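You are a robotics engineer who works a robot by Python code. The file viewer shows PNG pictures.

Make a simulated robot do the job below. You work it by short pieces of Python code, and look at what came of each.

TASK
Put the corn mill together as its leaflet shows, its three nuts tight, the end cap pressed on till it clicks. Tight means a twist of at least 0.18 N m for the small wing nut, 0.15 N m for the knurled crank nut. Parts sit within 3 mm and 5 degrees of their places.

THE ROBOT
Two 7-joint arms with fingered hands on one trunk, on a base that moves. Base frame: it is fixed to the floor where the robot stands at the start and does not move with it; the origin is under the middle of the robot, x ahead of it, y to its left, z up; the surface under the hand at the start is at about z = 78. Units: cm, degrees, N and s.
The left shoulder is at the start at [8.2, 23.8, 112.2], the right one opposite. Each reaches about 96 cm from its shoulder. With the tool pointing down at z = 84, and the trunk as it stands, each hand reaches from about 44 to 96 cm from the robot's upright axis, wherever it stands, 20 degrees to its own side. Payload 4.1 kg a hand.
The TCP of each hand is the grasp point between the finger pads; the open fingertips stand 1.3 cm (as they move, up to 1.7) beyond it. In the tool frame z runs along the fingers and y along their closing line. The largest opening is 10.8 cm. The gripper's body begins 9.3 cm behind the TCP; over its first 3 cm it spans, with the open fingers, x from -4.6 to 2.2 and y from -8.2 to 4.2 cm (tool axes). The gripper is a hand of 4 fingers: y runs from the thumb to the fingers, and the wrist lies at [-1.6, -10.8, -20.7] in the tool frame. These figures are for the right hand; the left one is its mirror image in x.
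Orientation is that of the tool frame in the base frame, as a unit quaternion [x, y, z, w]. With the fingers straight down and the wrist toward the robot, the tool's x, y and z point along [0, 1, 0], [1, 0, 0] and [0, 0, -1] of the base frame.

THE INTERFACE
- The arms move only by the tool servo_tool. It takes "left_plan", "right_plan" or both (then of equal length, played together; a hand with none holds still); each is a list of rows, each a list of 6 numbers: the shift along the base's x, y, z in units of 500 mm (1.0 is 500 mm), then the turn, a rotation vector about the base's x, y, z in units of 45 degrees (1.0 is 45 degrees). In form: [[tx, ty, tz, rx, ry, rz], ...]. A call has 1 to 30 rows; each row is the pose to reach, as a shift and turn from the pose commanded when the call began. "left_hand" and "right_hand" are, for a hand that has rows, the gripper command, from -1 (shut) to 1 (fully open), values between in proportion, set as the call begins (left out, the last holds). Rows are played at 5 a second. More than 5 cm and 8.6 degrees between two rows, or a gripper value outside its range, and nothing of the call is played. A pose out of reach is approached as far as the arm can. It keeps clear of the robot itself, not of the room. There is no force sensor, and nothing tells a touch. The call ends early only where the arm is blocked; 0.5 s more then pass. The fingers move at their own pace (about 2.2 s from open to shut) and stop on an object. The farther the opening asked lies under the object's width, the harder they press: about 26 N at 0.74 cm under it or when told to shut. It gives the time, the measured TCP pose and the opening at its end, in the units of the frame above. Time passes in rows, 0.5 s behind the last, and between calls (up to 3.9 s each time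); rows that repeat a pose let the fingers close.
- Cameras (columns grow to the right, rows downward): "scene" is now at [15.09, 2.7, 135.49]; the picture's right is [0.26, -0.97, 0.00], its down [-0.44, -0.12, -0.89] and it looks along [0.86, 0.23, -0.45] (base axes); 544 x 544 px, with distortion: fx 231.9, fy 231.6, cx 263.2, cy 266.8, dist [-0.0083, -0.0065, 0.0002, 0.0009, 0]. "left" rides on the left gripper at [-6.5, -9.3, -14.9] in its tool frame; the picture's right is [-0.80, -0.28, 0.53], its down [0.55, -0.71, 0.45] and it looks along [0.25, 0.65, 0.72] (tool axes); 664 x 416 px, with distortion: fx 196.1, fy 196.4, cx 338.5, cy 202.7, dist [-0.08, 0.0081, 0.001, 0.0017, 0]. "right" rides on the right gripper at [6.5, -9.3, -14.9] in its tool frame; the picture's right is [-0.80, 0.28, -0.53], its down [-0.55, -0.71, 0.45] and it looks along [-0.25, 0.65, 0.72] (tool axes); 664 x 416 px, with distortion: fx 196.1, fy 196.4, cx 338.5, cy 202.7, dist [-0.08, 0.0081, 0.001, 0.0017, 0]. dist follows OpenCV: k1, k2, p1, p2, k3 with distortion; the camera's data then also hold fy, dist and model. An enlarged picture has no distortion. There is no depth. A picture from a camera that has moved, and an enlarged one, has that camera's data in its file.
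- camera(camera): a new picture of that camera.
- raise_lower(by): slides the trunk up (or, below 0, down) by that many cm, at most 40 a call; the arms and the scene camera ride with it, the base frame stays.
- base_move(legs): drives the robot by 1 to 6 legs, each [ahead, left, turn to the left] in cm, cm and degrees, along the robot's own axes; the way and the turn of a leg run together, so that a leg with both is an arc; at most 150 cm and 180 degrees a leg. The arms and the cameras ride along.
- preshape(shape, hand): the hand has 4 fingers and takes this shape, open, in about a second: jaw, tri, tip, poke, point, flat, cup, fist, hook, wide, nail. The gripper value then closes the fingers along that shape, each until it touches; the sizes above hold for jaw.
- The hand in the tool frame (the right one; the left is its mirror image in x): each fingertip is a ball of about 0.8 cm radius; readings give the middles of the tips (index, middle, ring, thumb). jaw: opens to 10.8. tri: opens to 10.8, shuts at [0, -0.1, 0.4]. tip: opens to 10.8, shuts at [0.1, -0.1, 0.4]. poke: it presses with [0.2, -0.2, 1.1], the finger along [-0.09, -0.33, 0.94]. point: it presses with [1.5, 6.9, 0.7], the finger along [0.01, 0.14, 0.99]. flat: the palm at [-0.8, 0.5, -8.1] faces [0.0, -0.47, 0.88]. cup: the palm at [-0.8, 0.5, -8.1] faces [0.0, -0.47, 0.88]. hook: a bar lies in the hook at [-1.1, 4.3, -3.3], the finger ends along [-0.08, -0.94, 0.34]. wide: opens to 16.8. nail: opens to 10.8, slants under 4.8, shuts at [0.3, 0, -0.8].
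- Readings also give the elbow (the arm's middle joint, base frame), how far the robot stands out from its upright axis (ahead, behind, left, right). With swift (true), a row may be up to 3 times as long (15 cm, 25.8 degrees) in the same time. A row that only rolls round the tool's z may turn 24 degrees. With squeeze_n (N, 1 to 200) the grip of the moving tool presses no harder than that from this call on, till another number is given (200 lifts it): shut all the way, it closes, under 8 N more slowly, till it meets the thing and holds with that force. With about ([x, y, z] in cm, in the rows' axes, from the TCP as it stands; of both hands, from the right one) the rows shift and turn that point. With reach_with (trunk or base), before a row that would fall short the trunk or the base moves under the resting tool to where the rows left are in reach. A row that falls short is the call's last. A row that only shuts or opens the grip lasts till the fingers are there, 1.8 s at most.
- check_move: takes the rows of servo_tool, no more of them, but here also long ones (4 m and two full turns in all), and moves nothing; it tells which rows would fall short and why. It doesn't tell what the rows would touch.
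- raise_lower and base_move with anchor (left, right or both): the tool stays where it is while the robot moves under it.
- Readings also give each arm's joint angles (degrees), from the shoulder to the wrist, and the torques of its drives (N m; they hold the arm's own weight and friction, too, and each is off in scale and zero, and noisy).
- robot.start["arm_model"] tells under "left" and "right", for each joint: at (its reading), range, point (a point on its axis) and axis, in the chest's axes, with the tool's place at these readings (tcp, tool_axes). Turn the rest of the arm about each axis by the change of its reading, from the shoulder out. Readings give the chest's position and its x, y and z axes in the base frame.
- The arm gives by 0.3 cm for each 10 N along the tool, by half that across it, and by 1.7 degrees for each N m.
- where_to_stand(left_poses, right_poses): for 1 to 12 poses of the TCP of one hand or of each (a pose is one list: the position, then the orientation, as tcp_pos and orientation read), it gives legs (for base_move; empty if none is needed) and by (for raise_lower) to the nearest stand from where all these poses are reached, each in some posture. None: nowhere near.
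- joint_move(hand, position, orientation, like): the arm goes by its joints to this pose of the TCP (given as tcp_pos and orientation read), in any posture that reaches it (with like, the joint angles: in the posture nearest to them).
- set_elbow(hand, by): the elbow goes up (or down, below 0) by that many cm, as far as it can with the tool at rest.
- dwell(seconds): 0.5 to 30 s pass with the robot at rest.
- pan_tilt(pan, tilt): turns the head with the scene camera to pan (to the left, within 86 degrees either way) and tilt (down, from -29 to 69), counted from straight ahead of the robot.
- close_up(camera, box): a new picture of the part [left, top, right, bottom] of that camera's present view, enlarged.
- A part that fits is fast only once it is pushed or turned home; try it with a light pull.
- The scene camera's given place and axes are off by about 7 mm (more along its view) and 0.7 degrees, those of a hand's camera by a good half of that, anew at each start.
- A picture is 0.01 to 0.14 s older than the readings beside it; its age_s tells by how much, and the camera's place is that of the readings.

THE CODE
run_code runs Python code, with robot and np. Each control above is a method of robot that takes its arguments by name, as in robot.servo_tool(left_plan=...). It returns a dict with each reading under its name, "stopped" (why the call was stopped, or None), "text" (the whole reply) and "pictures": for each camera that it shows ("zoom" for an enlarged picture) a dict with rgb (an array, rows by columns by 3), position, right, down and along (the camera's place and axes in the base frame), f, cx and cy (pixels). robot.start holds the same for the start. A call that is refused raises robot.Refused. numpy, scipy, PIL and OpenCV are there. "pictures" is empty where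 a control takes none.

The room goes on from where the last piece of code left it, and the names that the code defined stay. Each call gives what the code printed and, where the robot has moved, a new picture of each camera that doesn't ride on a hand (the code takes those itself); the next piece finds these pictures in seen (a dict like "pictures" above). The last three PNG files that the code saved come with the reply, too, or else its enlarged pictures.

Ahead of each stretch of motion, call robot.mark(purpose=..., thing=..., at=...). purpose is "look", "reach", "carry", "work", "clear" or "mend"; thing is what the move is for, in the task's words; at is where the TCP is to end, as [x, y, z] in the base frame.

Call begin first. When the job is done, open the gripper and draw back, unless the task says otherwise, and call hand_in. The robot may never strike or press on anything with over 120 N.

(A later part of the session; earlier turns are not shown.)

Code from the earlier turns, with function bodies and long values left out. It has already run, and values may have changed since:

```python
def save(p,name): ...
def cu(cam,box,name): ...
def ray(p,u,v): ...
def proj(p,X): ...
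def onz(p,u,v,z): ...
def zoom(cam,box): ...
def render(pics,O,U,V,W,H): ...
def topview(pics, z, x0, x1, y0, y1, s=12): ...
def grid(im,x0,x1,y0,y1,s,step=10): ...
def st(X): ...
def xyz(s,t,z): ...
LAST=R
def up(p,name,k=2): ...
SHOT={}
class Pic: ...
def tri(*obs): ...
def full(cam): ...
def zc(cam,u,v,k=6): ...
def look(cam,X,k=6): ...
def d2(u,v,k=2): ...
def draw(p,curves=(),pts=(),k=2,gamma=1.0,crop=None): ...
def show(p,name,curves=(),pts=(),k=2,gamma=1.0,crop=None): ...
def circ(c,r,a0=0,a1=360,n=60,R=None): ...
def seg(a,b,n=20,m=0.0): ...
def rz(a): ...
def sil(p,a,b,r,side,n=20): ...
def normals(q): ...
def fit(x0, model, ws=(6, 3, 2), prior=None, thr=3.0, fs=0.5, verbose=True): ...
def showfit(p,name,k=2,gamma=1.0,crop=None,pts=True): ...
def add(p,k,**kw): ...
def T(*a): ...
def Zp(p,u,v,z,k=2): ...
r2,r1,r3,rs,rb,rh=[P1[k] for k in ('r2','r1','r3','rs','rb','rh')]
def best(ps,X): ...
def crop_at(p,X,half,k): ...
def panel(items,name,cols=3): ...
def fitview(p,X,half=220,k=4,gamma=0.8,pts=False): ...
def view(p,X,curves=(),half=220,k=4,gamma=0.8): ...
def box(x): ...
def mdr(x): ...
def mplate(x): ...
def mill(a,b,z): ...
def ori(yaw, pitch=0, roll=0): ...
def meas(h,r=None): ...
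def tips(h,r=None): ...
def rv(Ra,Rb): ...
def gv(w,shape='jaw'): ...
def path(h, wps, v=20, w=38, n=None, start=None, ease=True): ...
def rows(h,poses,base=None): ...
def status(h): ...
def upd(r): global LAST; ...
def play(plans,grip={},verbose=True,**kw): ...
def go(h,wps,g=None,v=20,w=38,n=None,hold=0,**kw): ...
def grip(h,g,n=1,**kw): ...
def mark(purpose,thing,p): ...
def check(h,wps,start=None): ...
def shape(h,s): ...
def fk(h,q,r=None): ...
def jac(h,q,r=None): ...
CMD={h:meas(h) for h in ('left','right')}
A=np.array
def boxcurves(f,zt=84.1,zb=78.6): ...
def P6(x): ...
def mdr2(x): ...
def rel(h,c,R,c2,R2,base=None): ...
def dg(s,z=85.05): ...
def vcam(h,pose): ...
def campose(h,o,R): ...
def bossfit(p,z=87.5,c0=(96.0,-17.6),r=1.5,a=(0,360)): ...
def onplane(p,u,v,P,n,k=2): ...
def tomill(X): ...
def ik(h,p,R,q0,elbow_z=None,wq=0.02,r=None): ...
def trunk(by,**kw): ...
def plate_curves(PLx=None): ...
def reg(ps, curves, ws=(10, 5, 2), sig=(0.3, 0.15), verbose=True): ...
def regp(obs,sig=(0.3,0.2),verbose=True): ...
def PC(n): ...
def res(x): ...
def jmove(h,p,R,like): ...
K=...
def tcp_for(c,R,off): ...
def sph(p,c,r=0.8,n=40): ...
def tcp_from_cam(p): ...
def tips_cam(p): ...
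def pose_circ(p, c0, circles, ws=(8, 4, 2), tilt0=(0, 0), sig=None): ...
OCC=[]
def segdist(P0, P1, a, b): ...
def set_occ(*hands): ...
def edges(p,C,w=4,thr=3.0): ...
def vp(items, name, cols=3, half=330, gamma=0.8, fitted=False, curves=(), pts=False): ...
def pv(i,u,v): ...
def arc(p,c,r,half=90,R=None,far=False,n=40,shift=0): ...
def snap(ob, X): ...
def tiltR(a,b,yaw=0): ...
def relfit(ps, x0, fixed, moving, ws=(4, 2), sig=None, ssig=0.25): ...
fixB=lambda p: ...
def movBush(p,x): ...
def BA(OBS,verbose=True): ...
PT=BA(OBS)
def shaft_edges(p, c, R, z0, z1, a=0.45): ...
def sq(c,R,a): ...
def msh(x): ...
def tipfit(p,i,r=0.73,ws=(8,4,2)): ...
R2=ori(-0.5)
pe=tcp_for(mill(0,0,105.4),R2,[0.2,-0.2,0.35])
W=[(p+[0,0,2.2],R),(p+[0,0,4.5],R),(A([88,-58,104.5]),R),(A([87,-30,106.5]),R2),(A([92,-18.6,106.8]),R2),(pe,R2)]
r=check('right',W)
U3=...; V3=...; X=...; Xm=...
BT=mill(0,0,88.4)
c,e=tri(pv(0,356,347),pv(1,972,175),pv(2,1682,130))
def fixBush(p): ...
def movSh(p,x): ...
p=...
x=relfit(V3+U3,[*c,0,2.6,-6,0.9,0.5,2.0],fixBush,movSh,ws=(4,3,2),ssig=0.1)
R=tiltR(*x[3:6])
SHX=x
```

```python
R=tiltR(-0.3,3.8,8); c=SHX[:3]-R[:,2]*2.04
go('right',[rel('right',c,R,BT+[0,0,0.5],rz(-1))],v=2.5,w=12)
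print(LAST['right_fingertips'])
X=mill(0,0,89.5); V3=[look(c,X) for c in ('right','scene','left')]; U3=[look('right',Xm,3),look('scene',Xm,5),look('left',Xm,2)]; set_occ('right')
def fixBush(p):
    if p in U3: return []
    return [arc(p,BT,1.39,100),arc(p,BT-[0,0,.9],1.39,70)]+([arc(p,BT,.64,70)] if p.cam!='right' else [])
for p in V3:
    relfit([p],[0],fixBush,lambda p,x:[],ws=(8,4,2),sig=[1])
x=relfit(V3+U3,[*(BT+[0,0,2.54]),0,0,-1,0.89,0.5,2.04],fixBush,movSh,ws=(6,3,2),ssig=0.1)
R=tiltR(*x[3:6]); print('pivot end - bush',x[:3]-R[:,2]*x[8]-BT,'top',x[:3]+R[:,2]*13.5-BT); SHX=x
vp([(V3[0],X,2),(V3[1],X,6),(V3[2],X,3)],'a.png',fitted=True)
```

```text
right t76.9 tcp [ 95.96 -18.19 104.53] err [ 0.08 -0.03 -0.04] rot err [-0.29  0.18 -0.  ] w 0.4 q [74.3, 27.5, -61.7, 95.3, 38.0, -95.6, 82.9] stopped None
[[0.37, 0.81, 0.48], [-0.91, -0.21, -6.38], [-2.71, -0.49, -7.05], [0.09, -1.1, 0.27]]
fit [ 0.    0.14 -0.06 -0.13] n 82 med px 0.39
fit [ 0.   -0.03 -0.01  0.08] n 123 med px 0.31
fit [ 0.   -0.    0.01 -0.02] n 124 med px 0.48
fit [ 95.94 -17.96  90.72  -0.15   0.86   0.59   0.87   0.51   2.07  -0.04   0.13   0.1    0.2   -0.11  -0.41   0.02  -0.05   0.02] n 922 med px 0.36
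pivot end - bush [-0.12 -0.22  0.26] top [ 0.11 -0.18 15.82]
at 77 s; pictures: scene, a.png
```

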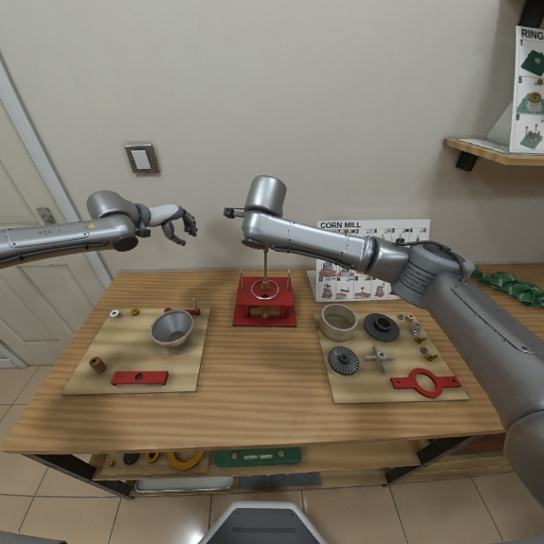

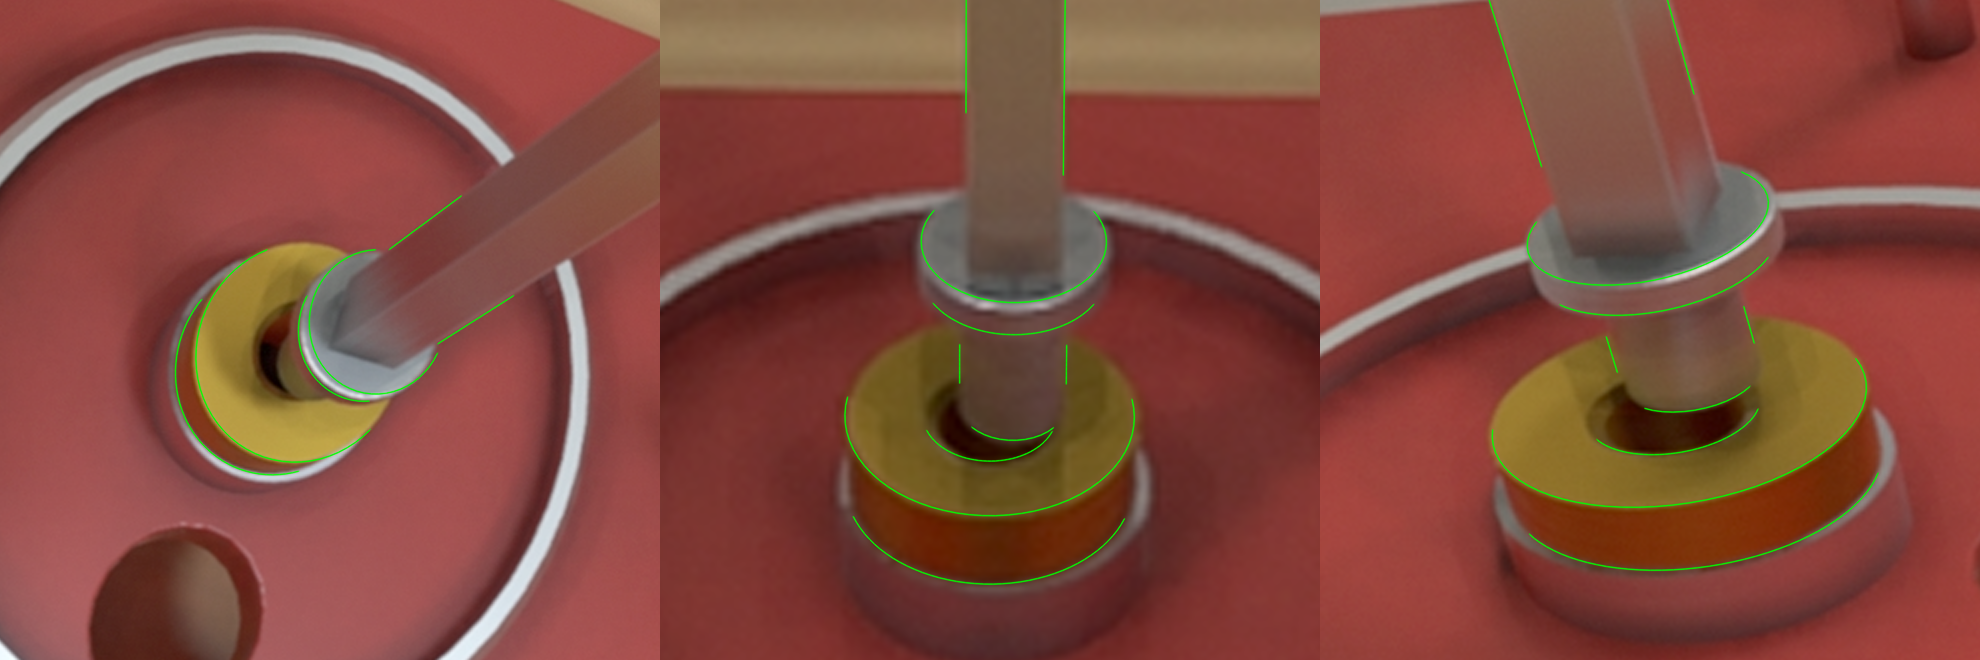

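```python
R=tiltR(-0.15,0.8,0); c=SHX[:3]-R[:,2]*2.07
go('right',[rel('right',c,R,BT+[0,0,0.2],rz(0))],n=2)
def meas_shaft(dz):
    global V3,U3,SHX
    X=mill(0,0,89.5); V3=[look(c,X) for c in ('right','scene','left')]; U3=[look('right',Xm,3),look('scene',Xm,5),look('left',Xm,2)]; set_occ('right')
    for p in V3: relfit([p],[0],fixBush,lambda p,x:[],ws=(8,4,2),sig=[1])
    x=relfit(V3+U3,[*(BT+[0,0,dz]),0,0,0,0.88,0.5,2.07],fixBush,movSh,ws=(6,3,2),ssig=0.1,sig=[9,9,9,9,9,9,.02,.01,.02])
    R=tiltR(*x[3:6]); print('pivot end - bush',x[:3]-R[:,2]*x[8]-BT,'top',x[:3]+R[:,2]*13.5-BT); SHX=x
    vp([(V3[0],X,2),(V3[1],X,6),(V3[2],X,3)],'a.png',fitted=True)
meas_shaft(2.27)
```

```text
right t77.8 tcp [ 95.74 -17.97 104.43] err [-0.04  0.02 -0.08] rot err [0.01 0.18 0.01] w 0.4 q [73.9, 27.7, -61.8, 96.3, 36.9, -95.5, 83.7] stopped None
fit [ 0.    0.1  -0.14 -0.06] n 82 med px 0.38
fit [ 0.   -0.03 -0.04  0.08] n 124 med px 0.30
fit [ 0.   -0.01  0.05  0.01] n 124 med px 0.47
fit [ 95.96 -17.66  90.66   0.67   0.1    0.15   0.88   0.49   2.07  -0.01   0.08   0.06   0.15  -0.17  -0.27   0.03  -0.09   0.02] n 922 med px 0.38
pivot end - bush [-0.07  0.11  0.19] top [-0.04 -0.08 15.76]
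at 78 s; pictures: scene, a.png
```

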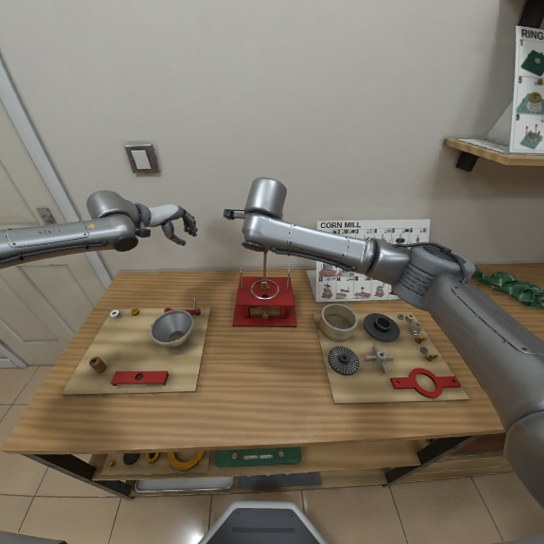

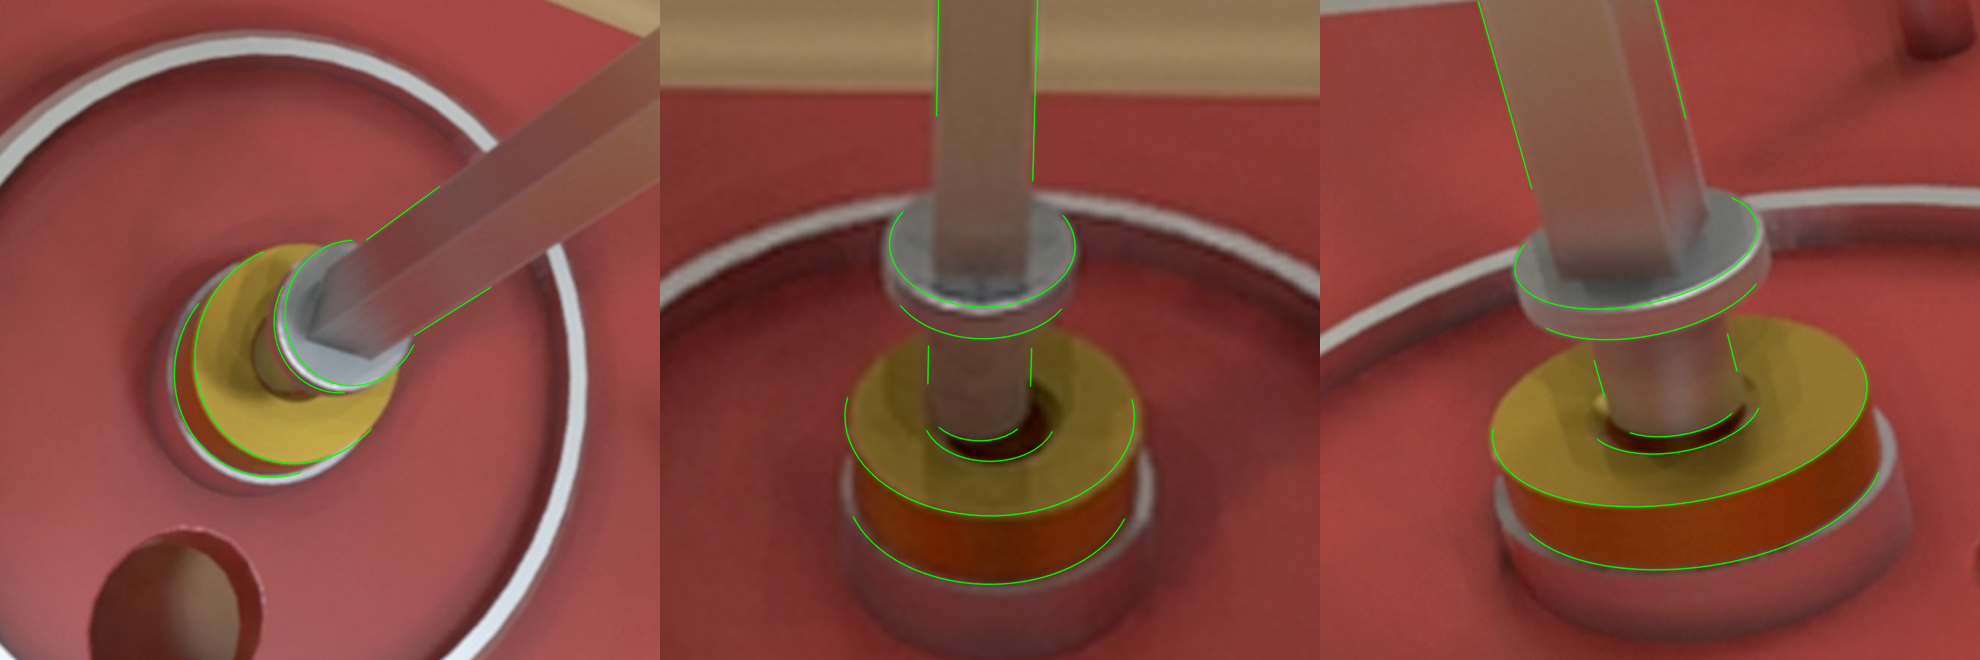

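```python
p,R=CMD['right']; p1=p+[0.05,-0.08,0]
go('right',[(p1+[0,0,-0.4],R),(p1+[0,0.03,-1.9],R)],v=1.8)
print(LAST['right_fingertips'])
X=mill(0,0,89.5); V3=[look(c,X) for c in ('right','scene','left')]
vp([(V3[0],X,2),(V3[1],X,6),(V3[2],X,3)],'a.png')
```

```text
right t79.7 tcp [ 95.93 -17.99 102.54] err [ 0.09  0.05 -0.07] rot err [ 0.01  0.18 -0.07] w 0.4 q [72.3, 27.3, -62.7, 95.8, 35.3, -94.2, 84.0] stopped None
[[0.37, 0.81, 0.48], [-0.91, -0.21, -6.38], [-2.71, -0.49, -7.05], [0.09, -1.1, 0.27]]
at 80 s; pictures: scene, a.png
```

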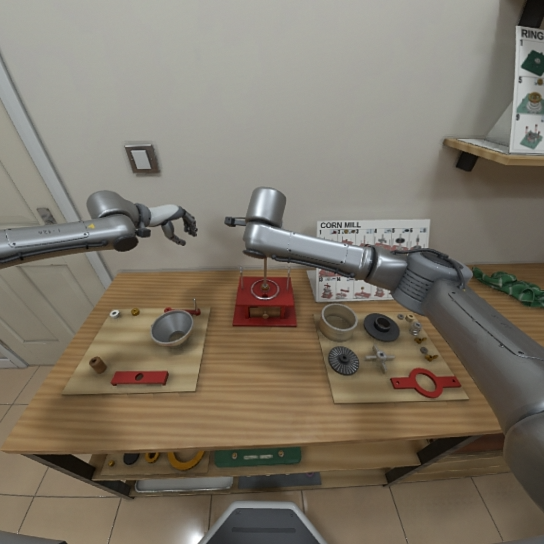

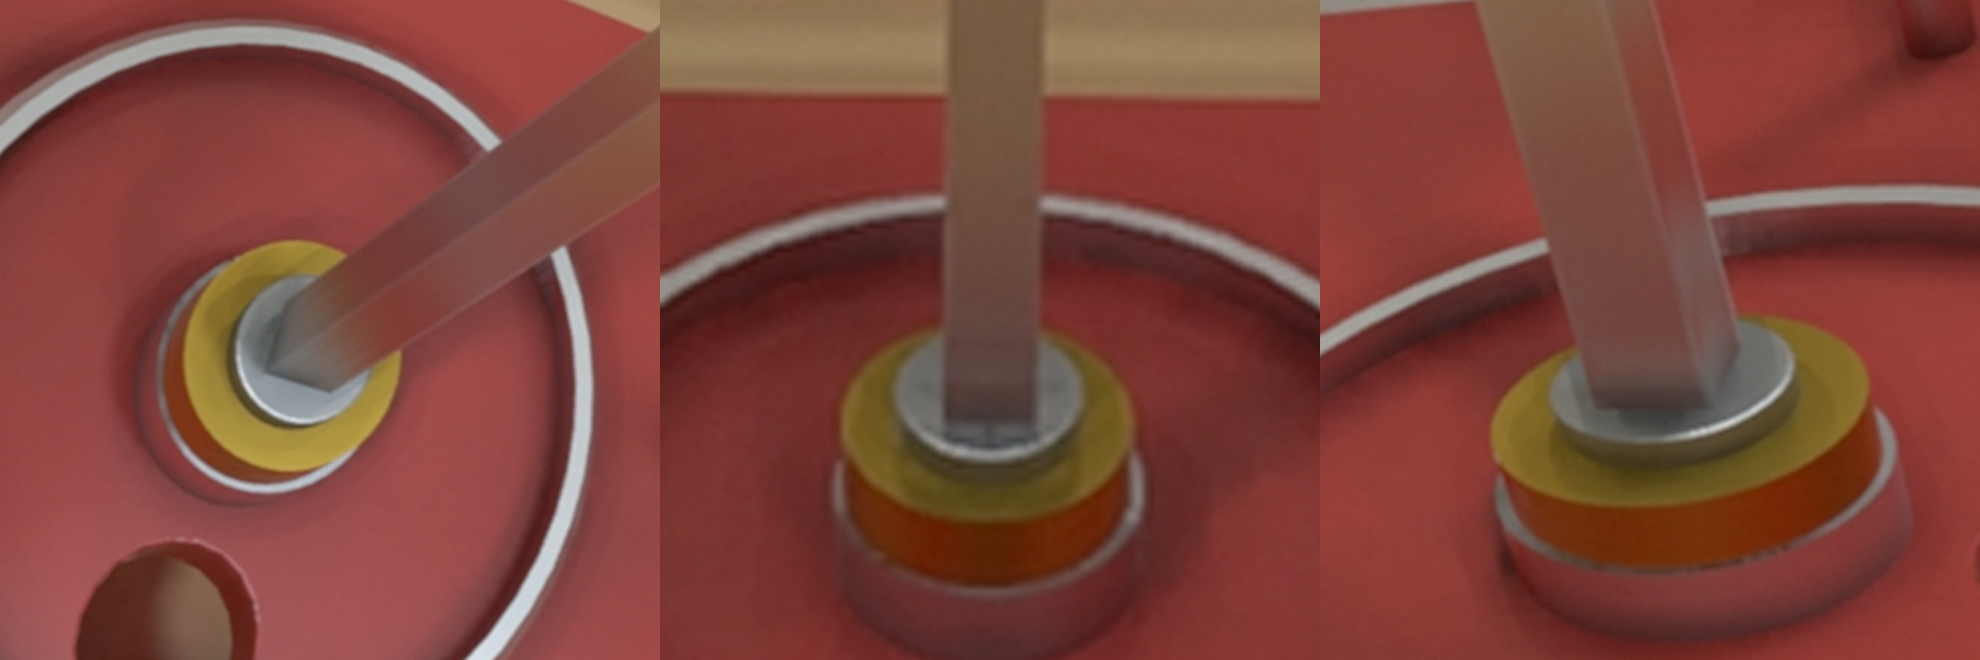

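```python
OCC.clear()
ks=K['sweep']
print('arm -s tip top corners',T((ks,336,466),(r1,973,724)),T((ks,336,521),(r1,998,719)))
print('arm +t tip',T((ks,581,71),(r1,712,566)),T((ks,607,69),(r1,707,545)))
c=PT['sweep']
def msw(x):
    c=A(x[:3]); R=rz(x[3]); out=[]
    for p in (ks,r1,rb):
        out+=[(p,circ(c,x[4]))]+[(p,e) for e in sq(c,R,x[5])]+[(p,arc(p,c-[0,0,x[6]],x[4],30,shift=0,n=10))][:0]
    return out
SW=fit([*c,1.5,1.25,0.49,2],msw,ws=(4,2),prior=lambda x:[x[6]-2])
ims=[(ks,c,2),(r1,c,4),(rb,c,2)]
vp(ims,'a.png',fitted=True,curves=[circ(SW[:3]-[0,0,1.6],SW[4])])
c=PT['burr']; kb=K['burr']
def mbu(x):
    c=A(x[:3]); R=rz(x[3]); out=[]
    for p in (r1,rb):
        out+=[(p,circ(c,x[4]))]+[(p,e) for e in sq(c,R,x[5])]+[(p,arc(p,A([x[0],x[1],x[6]]),x[7],80,far=True))]
    return out
BU=fit([*c,2,1.38,0.49,79.7,4.55],mbu,ws=(6,4,2))
vp([(r1,c,2),(rb,c,2)],'b.png',fitted=True)
p,R=CMD['right']
mark('clear','shaft',p+[0,0,6])
grip('right',gv(3.0))
```

```text
arm -s tip top corners (array([ 70.1 , -51.32,  80.76]), [0.03, 0.03]) (array([ 70.08, -51.78,  80.94]), [0.0, 0.0])
arm +t tip (array([ 73.95, -47.28,  80.77]), [0.04, 0.04]) (array([ 74.32, -47.24,  80.97]), [0.02, 0.02])
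fit [ 74.17 -51.42  82.07   1.4    1.29   0.48   2.  ] n 263 med px 0.34
fit [ 73.9  -40.93  80.78   1.41   1.28   0.49  79.62   4.41] n 242 med px 0.33
right t81.4 tcp [ 95.92 -17.98 102.58] err [ 0.08  0.05 -0.03] rot err [ 0.01  0.18 -0.07] w 3.28 q [72.3, 27.3, -62.7, 95.8, 35.3, -94.2, 84.0] stopped None
at 81 s; pictures: scene, a.png, b.png
```

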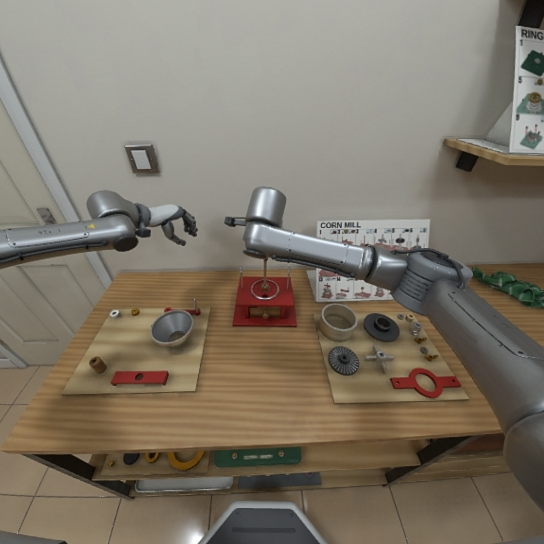

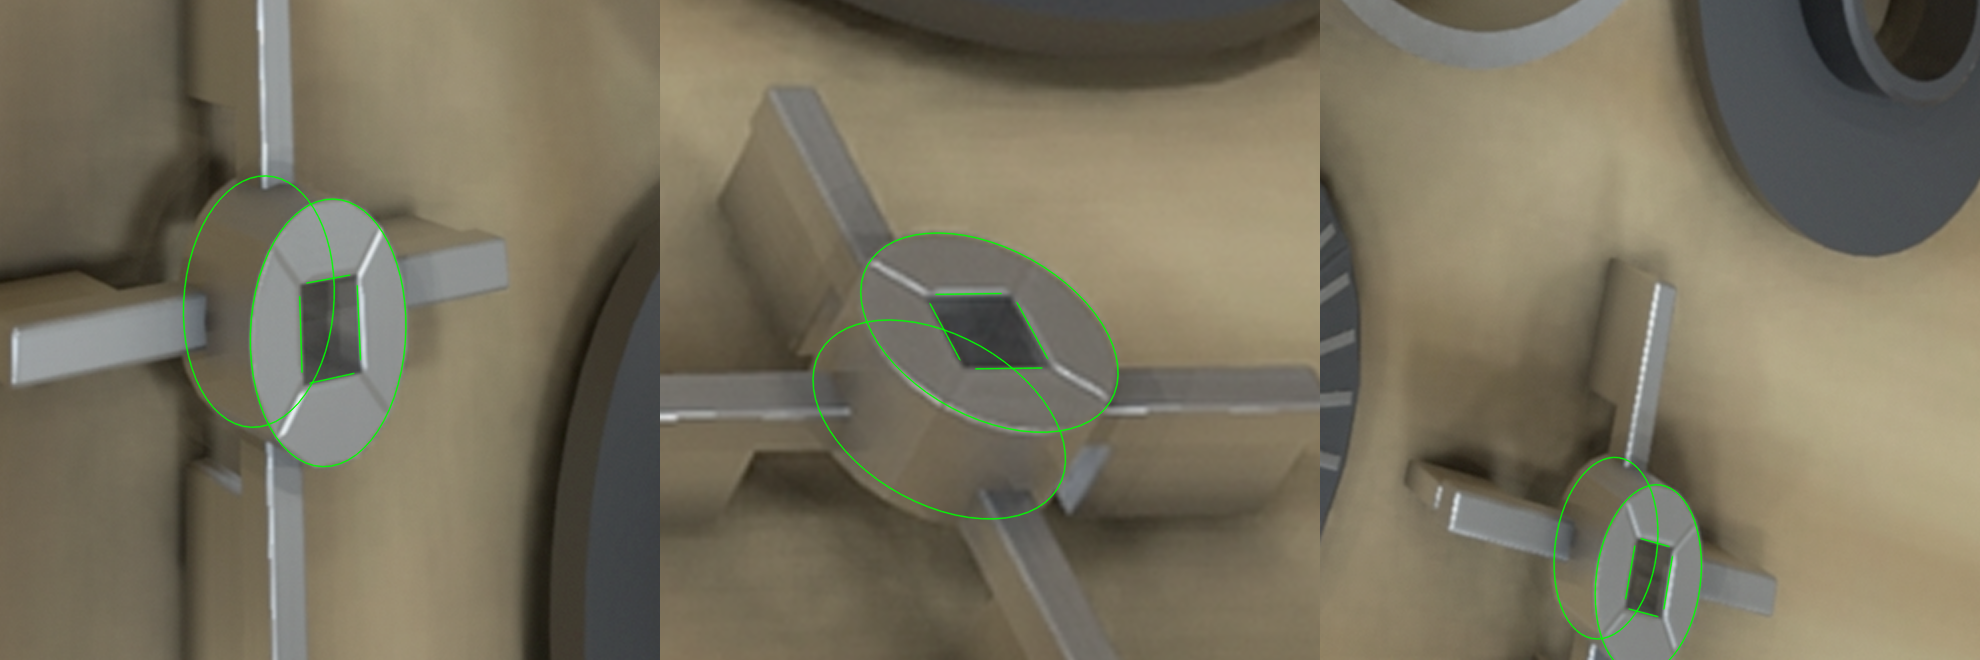

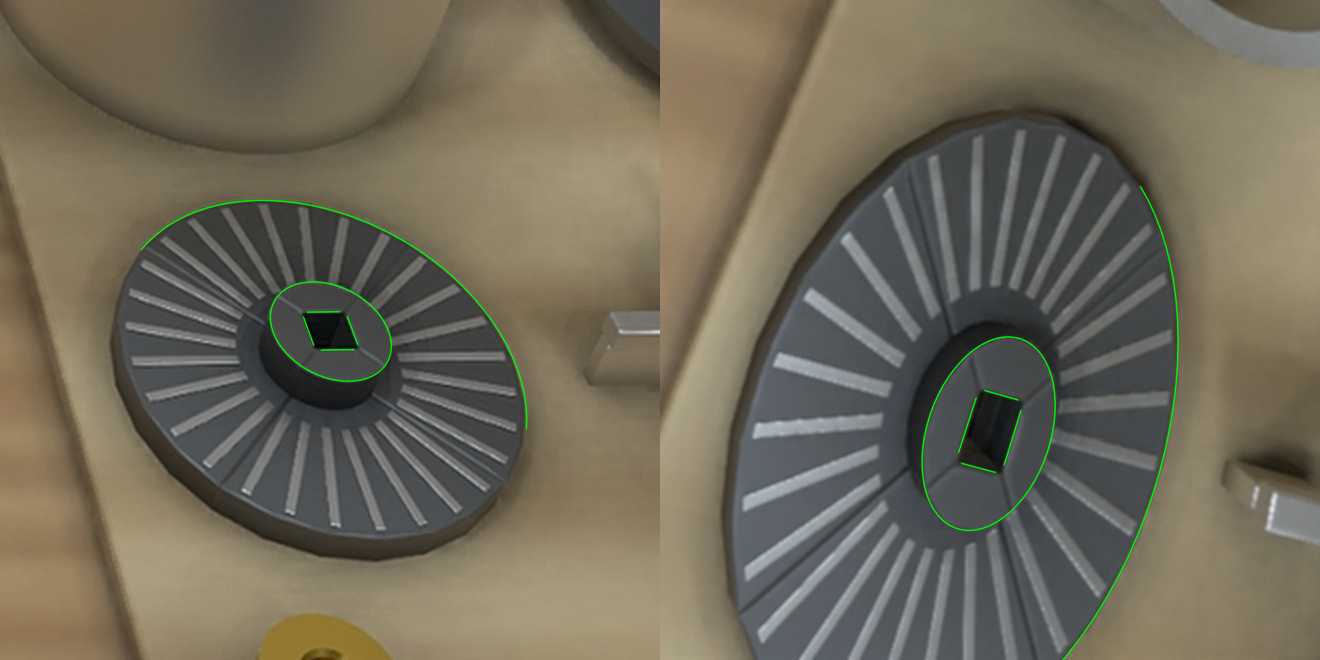

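```python
p,R=CMD['right']
RS=ori(1.4-45,0,25); PINCH=A([0.15,-0.1,0.35])
ps_=tcp_for([74.17,-51.42,81.35],RS,PINCH)
W=[(p+[0,0,5.8],R),(A([90,-25,108.5]),ori(-18,0,6)),(A([78,-46,96]),ori(-38,0,20)),(ps_+[0,0,5],RS)]
r=check('right',W+[(ps_,RS)])
if 'every row' in r['text']:
    mark('reach','sweeper',ps_)
    ps=path('right',W[:1],v=9); ps+=path('right',W[1:],v=20,start=W[0])
    play({'right':ps},{'right':gv(4.2)})
    print(LAST['right_fingertips'])
    Xm=mill(0,0,97); ss=look('scene',Xm); sl=look('left',Xm,2.5); sl2=look('left',mill(0,0,104),6); kr=look('right',SW[:3],4)
    show(ss,'a.png'); show(sl2,'b.png',k=1); show(kr,'c.png',[circ(SW[:3],1.29)]+sq(SW[:3],rz(1.4),.48),k=1)
```

```text
5 rows: every row is in reach
right fingertips at the last pose, as now bent (base frame): [[90.1, -21.4, 81.3], [86.4, -23.5, 85.9], [85.3, -25.1, 85.9], [85.8, -19.9, 81.3]]
right t86.1 tcp [ 74.04 -51.72  86.66] err [-0.01 -0.02  0.06] rot err [ 0.22  0.11 -0.08] w 4.14 q [11.7, 72.7, -48.8, 135.0, 6.4, -71.5, 126.2] stopped None
[[-0.04, 2.77, 0.36], [-0.93, -0.43, -5.08], [-2.71, -0.83, -5.96], [-0.21, -2.89, 0.3]]
at 86 s; pictures: scene, a.png, b.png, c.png
```

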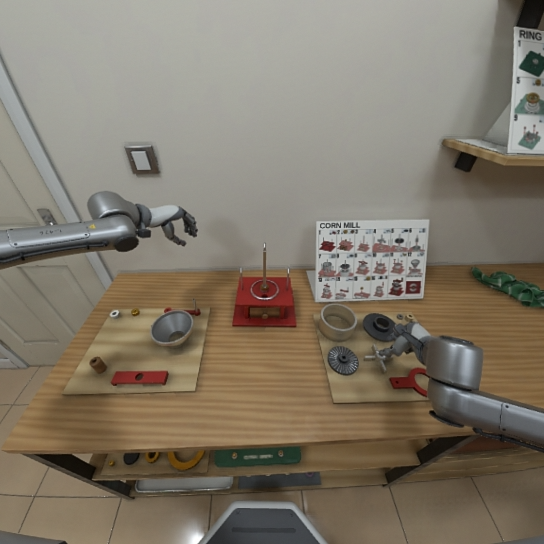

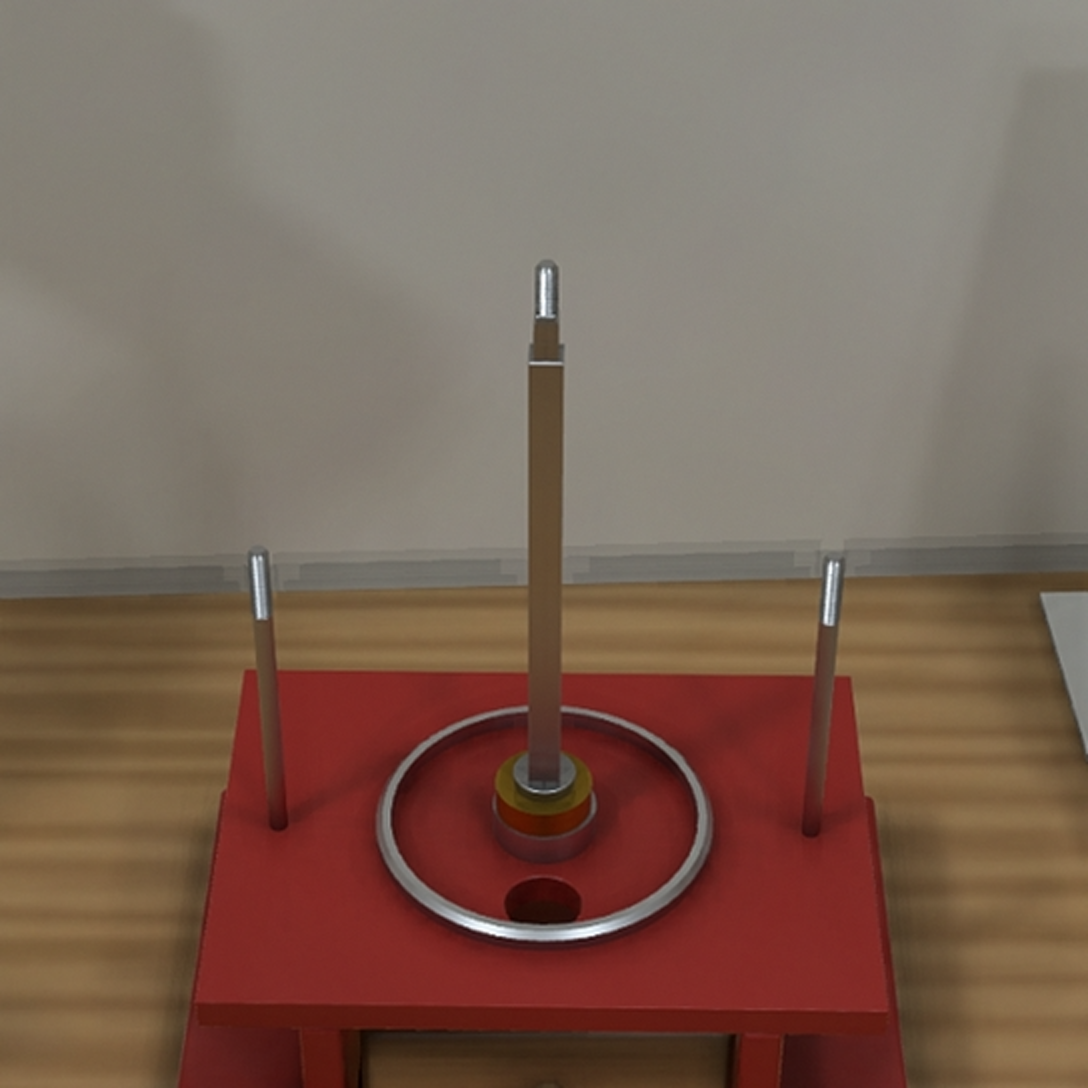

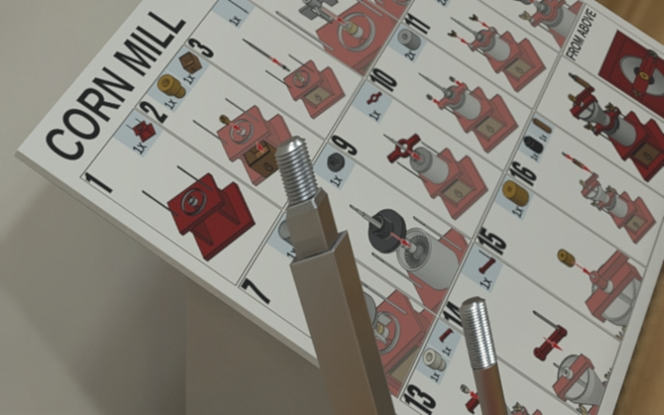

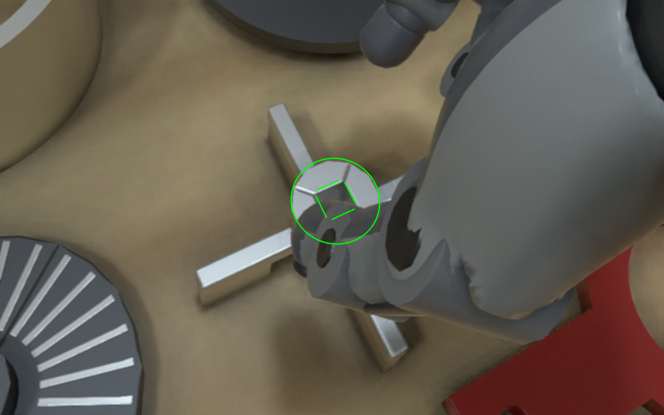

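```python
OCC.clear(); slb=look('left',mill(0,0,89),6)
def mm(x):
    c=A([x[0],x[1],x[2]]); R=tiltR(*x[3:6]); out=[]
    out+=[(ss,e) for e in shaft_edges(ss,c,R,-13,-.3)]+[(sl,e) for e in shaft_edges(sl,c,R,-13,-.3)]+[(sl2,e) for e in shaft_edges(sl2,c,R,-3.5,-.2)]
    out+=[(ss,sq(c,R,.44)[2]),(sl2,sq(c,R,.44)[3]),(sl2,sq(c,R,.44)[2])]
    b=c-R[:,2]*x[6]
    out+=[(p,arc(p,b,1.39,100)) for p in (ss,slb)]
    return out
SHM=fit([*mill(0,0,103.3),0,0,-0.6,14.9],mm,ws=(6,3,2)); print('base',SHM[:3]-tiltR(*SHM[3:6])[:,2]*SHM[6],BT)
vp([(ss,SHM[:3],4),(sl2,SHM[:3],3),(slb,BT,3)],'a.png',fitted=True)
PINCH=A([0.0,-0.1,0.35]); ps_=tcp_for([74.17,-51.42,81.4],RS,PINCH)
go('right',[(ps_,RS)],v=6)
kr=look('right',SW[:3],5); set_occ('right')
x=fit(SW[:2],lambda x:[(kr,e) for e in sq(A([*x,SW[2]]),rz(1.4),.48)+[circ([*x,SW[2]],1.29)]],ws=(6,3,2))
tp,tR=tcp_from_cam(kr); print('hub in hand',tR.T@(A([*x,81.4])-tp),LAST['right_fingertips'])
show(kr,'b.png',[C for _,C in fit.model]+[sph(kr,c) for c in tips_cam(kr)],k=1)
```

```text
fit [ 95.97 -17.74 103.38  -0.04  -0.09   0.36  14.93] n 276 med px 0.18
base [ 96.   -17.75  88.44] [ 96.03 -17.74  88.4 ]
right t87.7 tcp [ 74.13 -51.5   81.73] err [-0.02  0.09  0.01] rot err [0.21 0.09 0.08] w 4.14 q [9.5, 68.2, -51.3, 128.8, 0.5, -67.9, 126.5] stopped None
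fit [ 74.16 -51.45] n 92 med px 0.64
hub in hand [-0.1  -0.22  0.24] [[-0.04, 2.77, 0.36], [-0.93, -0.43, -5.08], [-2.71, -0.83, -5.96], [-0.21, -2.89, 0.3]]
at 88 s; pictures: scene, a.png, b.png
```

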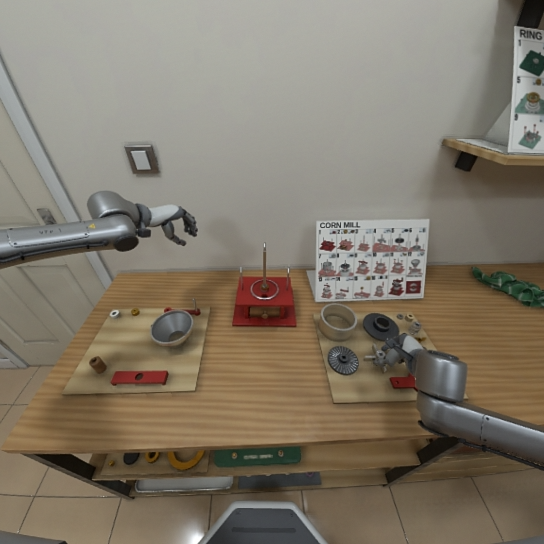

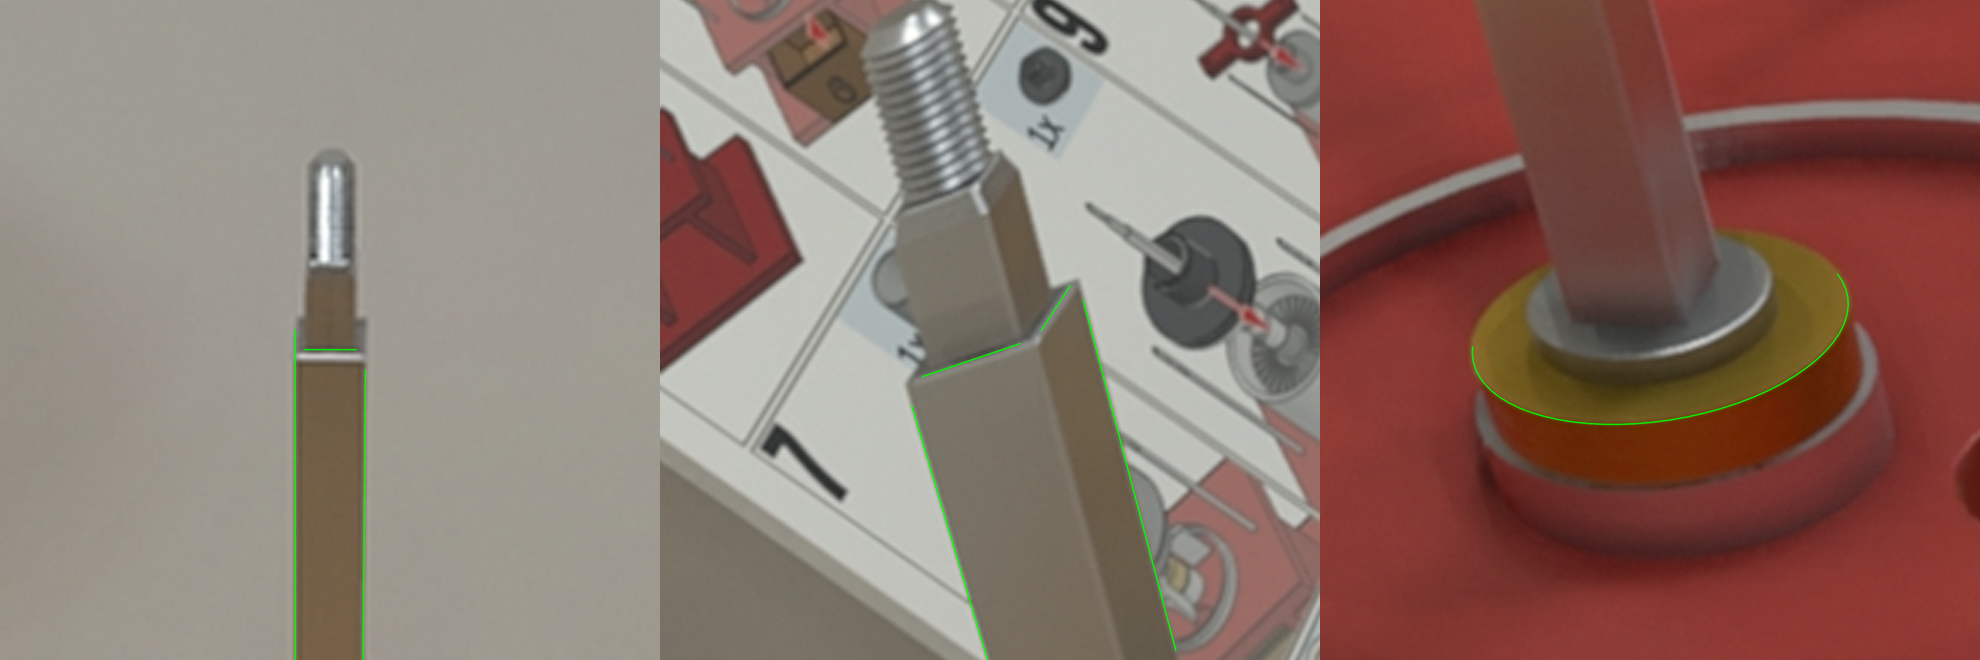

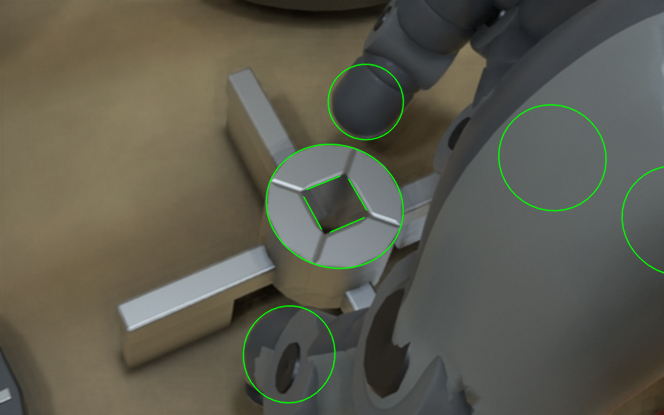

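```python
grip('right',-1,squeeze_n=12); print(LAST['right_fingertips'])
def sweeper_curves(p,x):
    c=A(x[:3]); R=tiltR(*x[3:6]); out=sq(c,R,.48)+[circ(c,1.29,R=R)]
    for k in range(4):
        Rk=R@rz(90*k)
        out+=[seg(c+Rk@A([2.2,b,-1.17]),c+Rk@A([4.0,b,-1.17]),10) for b in (.22,-.22)]+[seg(c+Rk@A([4.15,-.15,-1.17]),c+Rk@A([4.15,.15,-1.17]),4)]
    return out
kr=look('right',SW[:3],5); set_occ('right')
x=fit([*SW[:3],0,0,1.4],lambda x:[(kr,e) for e in sweeper_curves(kr,x)],ws=(8,4,2),prior=lambda x:[(x[2]-SW[2])/0.05])
showfit(kr,'a.png')
```

```text
right t89.4 tcp [ 74.12 -51.5   81.74] err [-0.02  0.1   0.02] rot err [0.21 0.09 0.08] w 2.33 q [9.5, 68.2, -51.3, 128.8, 0.6, -67.9, 126.5] stopped None
[[0.13, 1.59, 0.41], [-0.84, -0.23, -5.69], [-2.73, -0.8, -6.43], [-0.12, -2.21, 0.29]]
fit [ 74.21 -51.43  82.05  -1.09  -1.15   1.77] n 118 med px 0.77
at 89 s; pictures: scene, a.png
```

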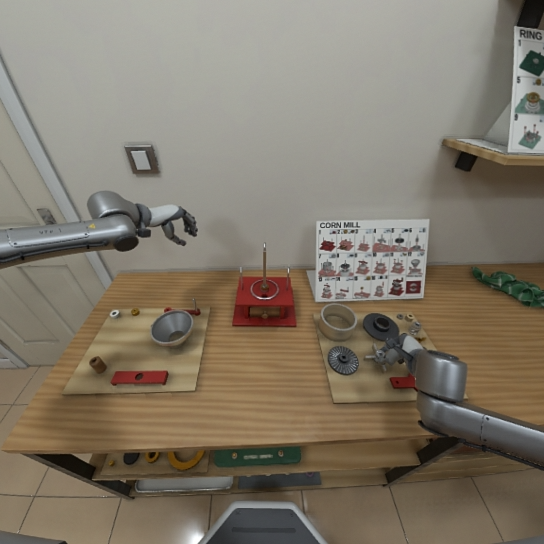

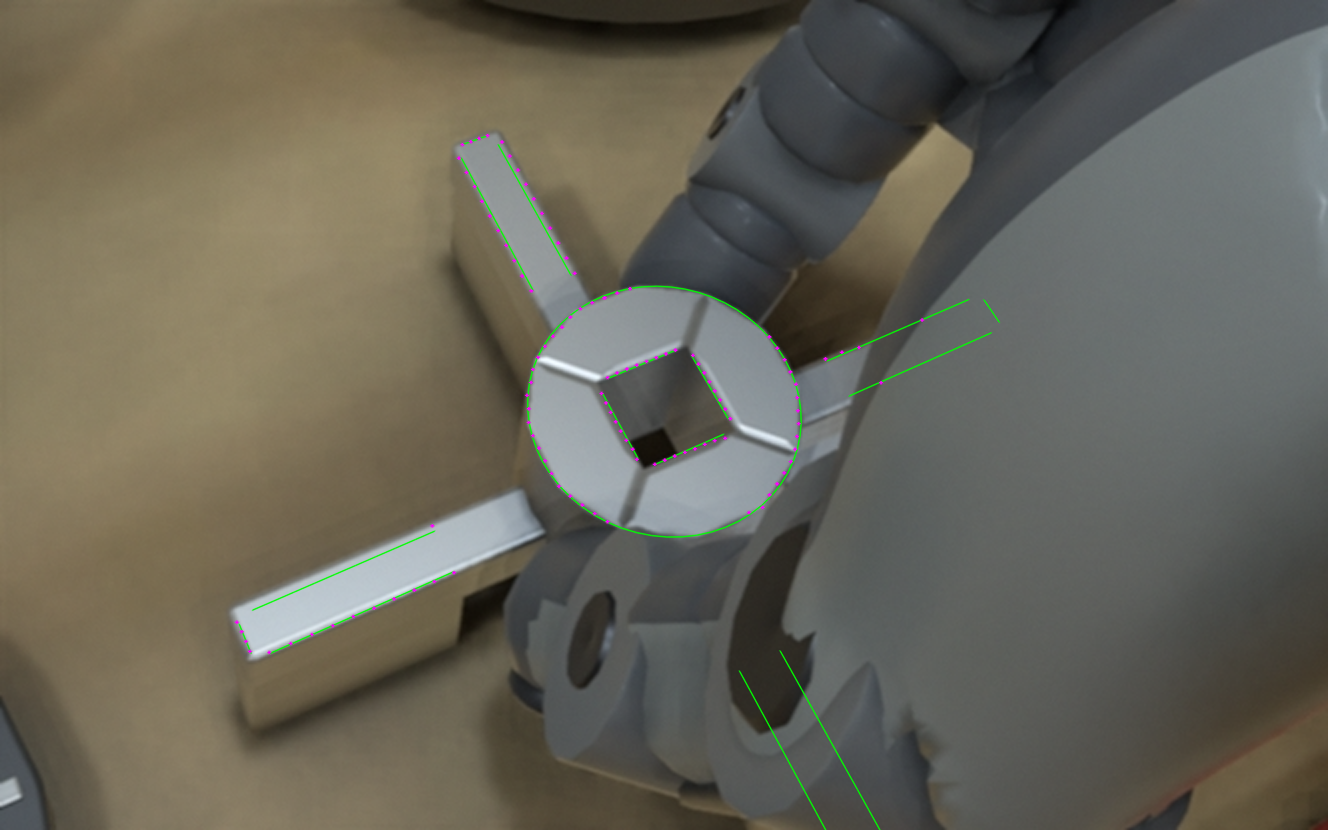

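```python
def sweeper_curves(p,x):
    c=A(x[:3]); R=tiltR(*x[3:6]); out=sq(c,R,.48)+[circ(c,1.29,R=R)]
    for k in range(4):
        Rk=R@rz(90*k)
        out+=[seg(c+Rk@A([2.2,b,-1.17]),c+Rk@A([4.0,b,-1.17]),10) for b in (.26,-.26)]+[seg(c+Rk@A([4.15,-.15,-1.17]),c+Rk@A([4.15,.15,-1.17]),4)]
    return out
c=A([74.2,-51.43,82.07]); Rc=rz(1.6); base=CMD['right']; p,R=base
tg=lambda c2,yaw=0.4: rel('right',c,Rc,c2,rz(yaw),base)
ax=SHM[:3]*[1,1,0]
W=[(p+[0,0,5],R),tg([80,-38,104]),tg([89,-21.5,111]),tg(ax+[0,0,111.0]),tg(ax+[0,0,108.3])]
r=check('right',W)
if 'every row' in r['text']:
    mark('carry','sweeper',mill(0,0,92))
    go('right',W,v=17)
    print(LAST['right_fingertips'])
    X=ax+[0,0,106.5]; V3=[look('right',X,5),look('scene',X),look('left',X,4)]
    vp([(V3[0],X,2),(V3[1],X,4),(V3[2],X,2)],'a.png',half=400)
```

```text
5 rows: every row is in reach
right fingertips at the last pose, as now bent (base frame): [[97.3, 18.3, 107.6], [94.2, 15.8, 112.7], [93.0, 14.2, 112.7], [93.9, 19.5, 107.6]]
right t94.5 tcp [ 95.95 -17.97 108.  ] err [ 0.04 -0.07  0.05] rot err [-0.   -0.01 -0.11] w 2.3 q [83.0, 33.9, -72.9, 102.4, 44.9, -96.2, 135.8] stopped None
[[0.13, 1.59, 0.41], [-0.89, -0.23, -6.27], [-2.7, -0.37, -7.09], [-0.06, -2.03, 0.26]]
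at 94 s; pictures: scene
```

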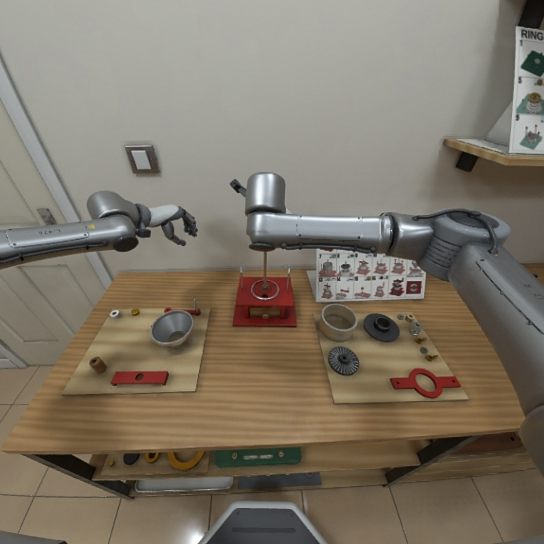

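```python
show(V3[0],'a.png',gamma=0.8); show(V3[2],'b.png',gamma=0.8)
```

```text
at 94 s; pictures: a.png, b.png
```

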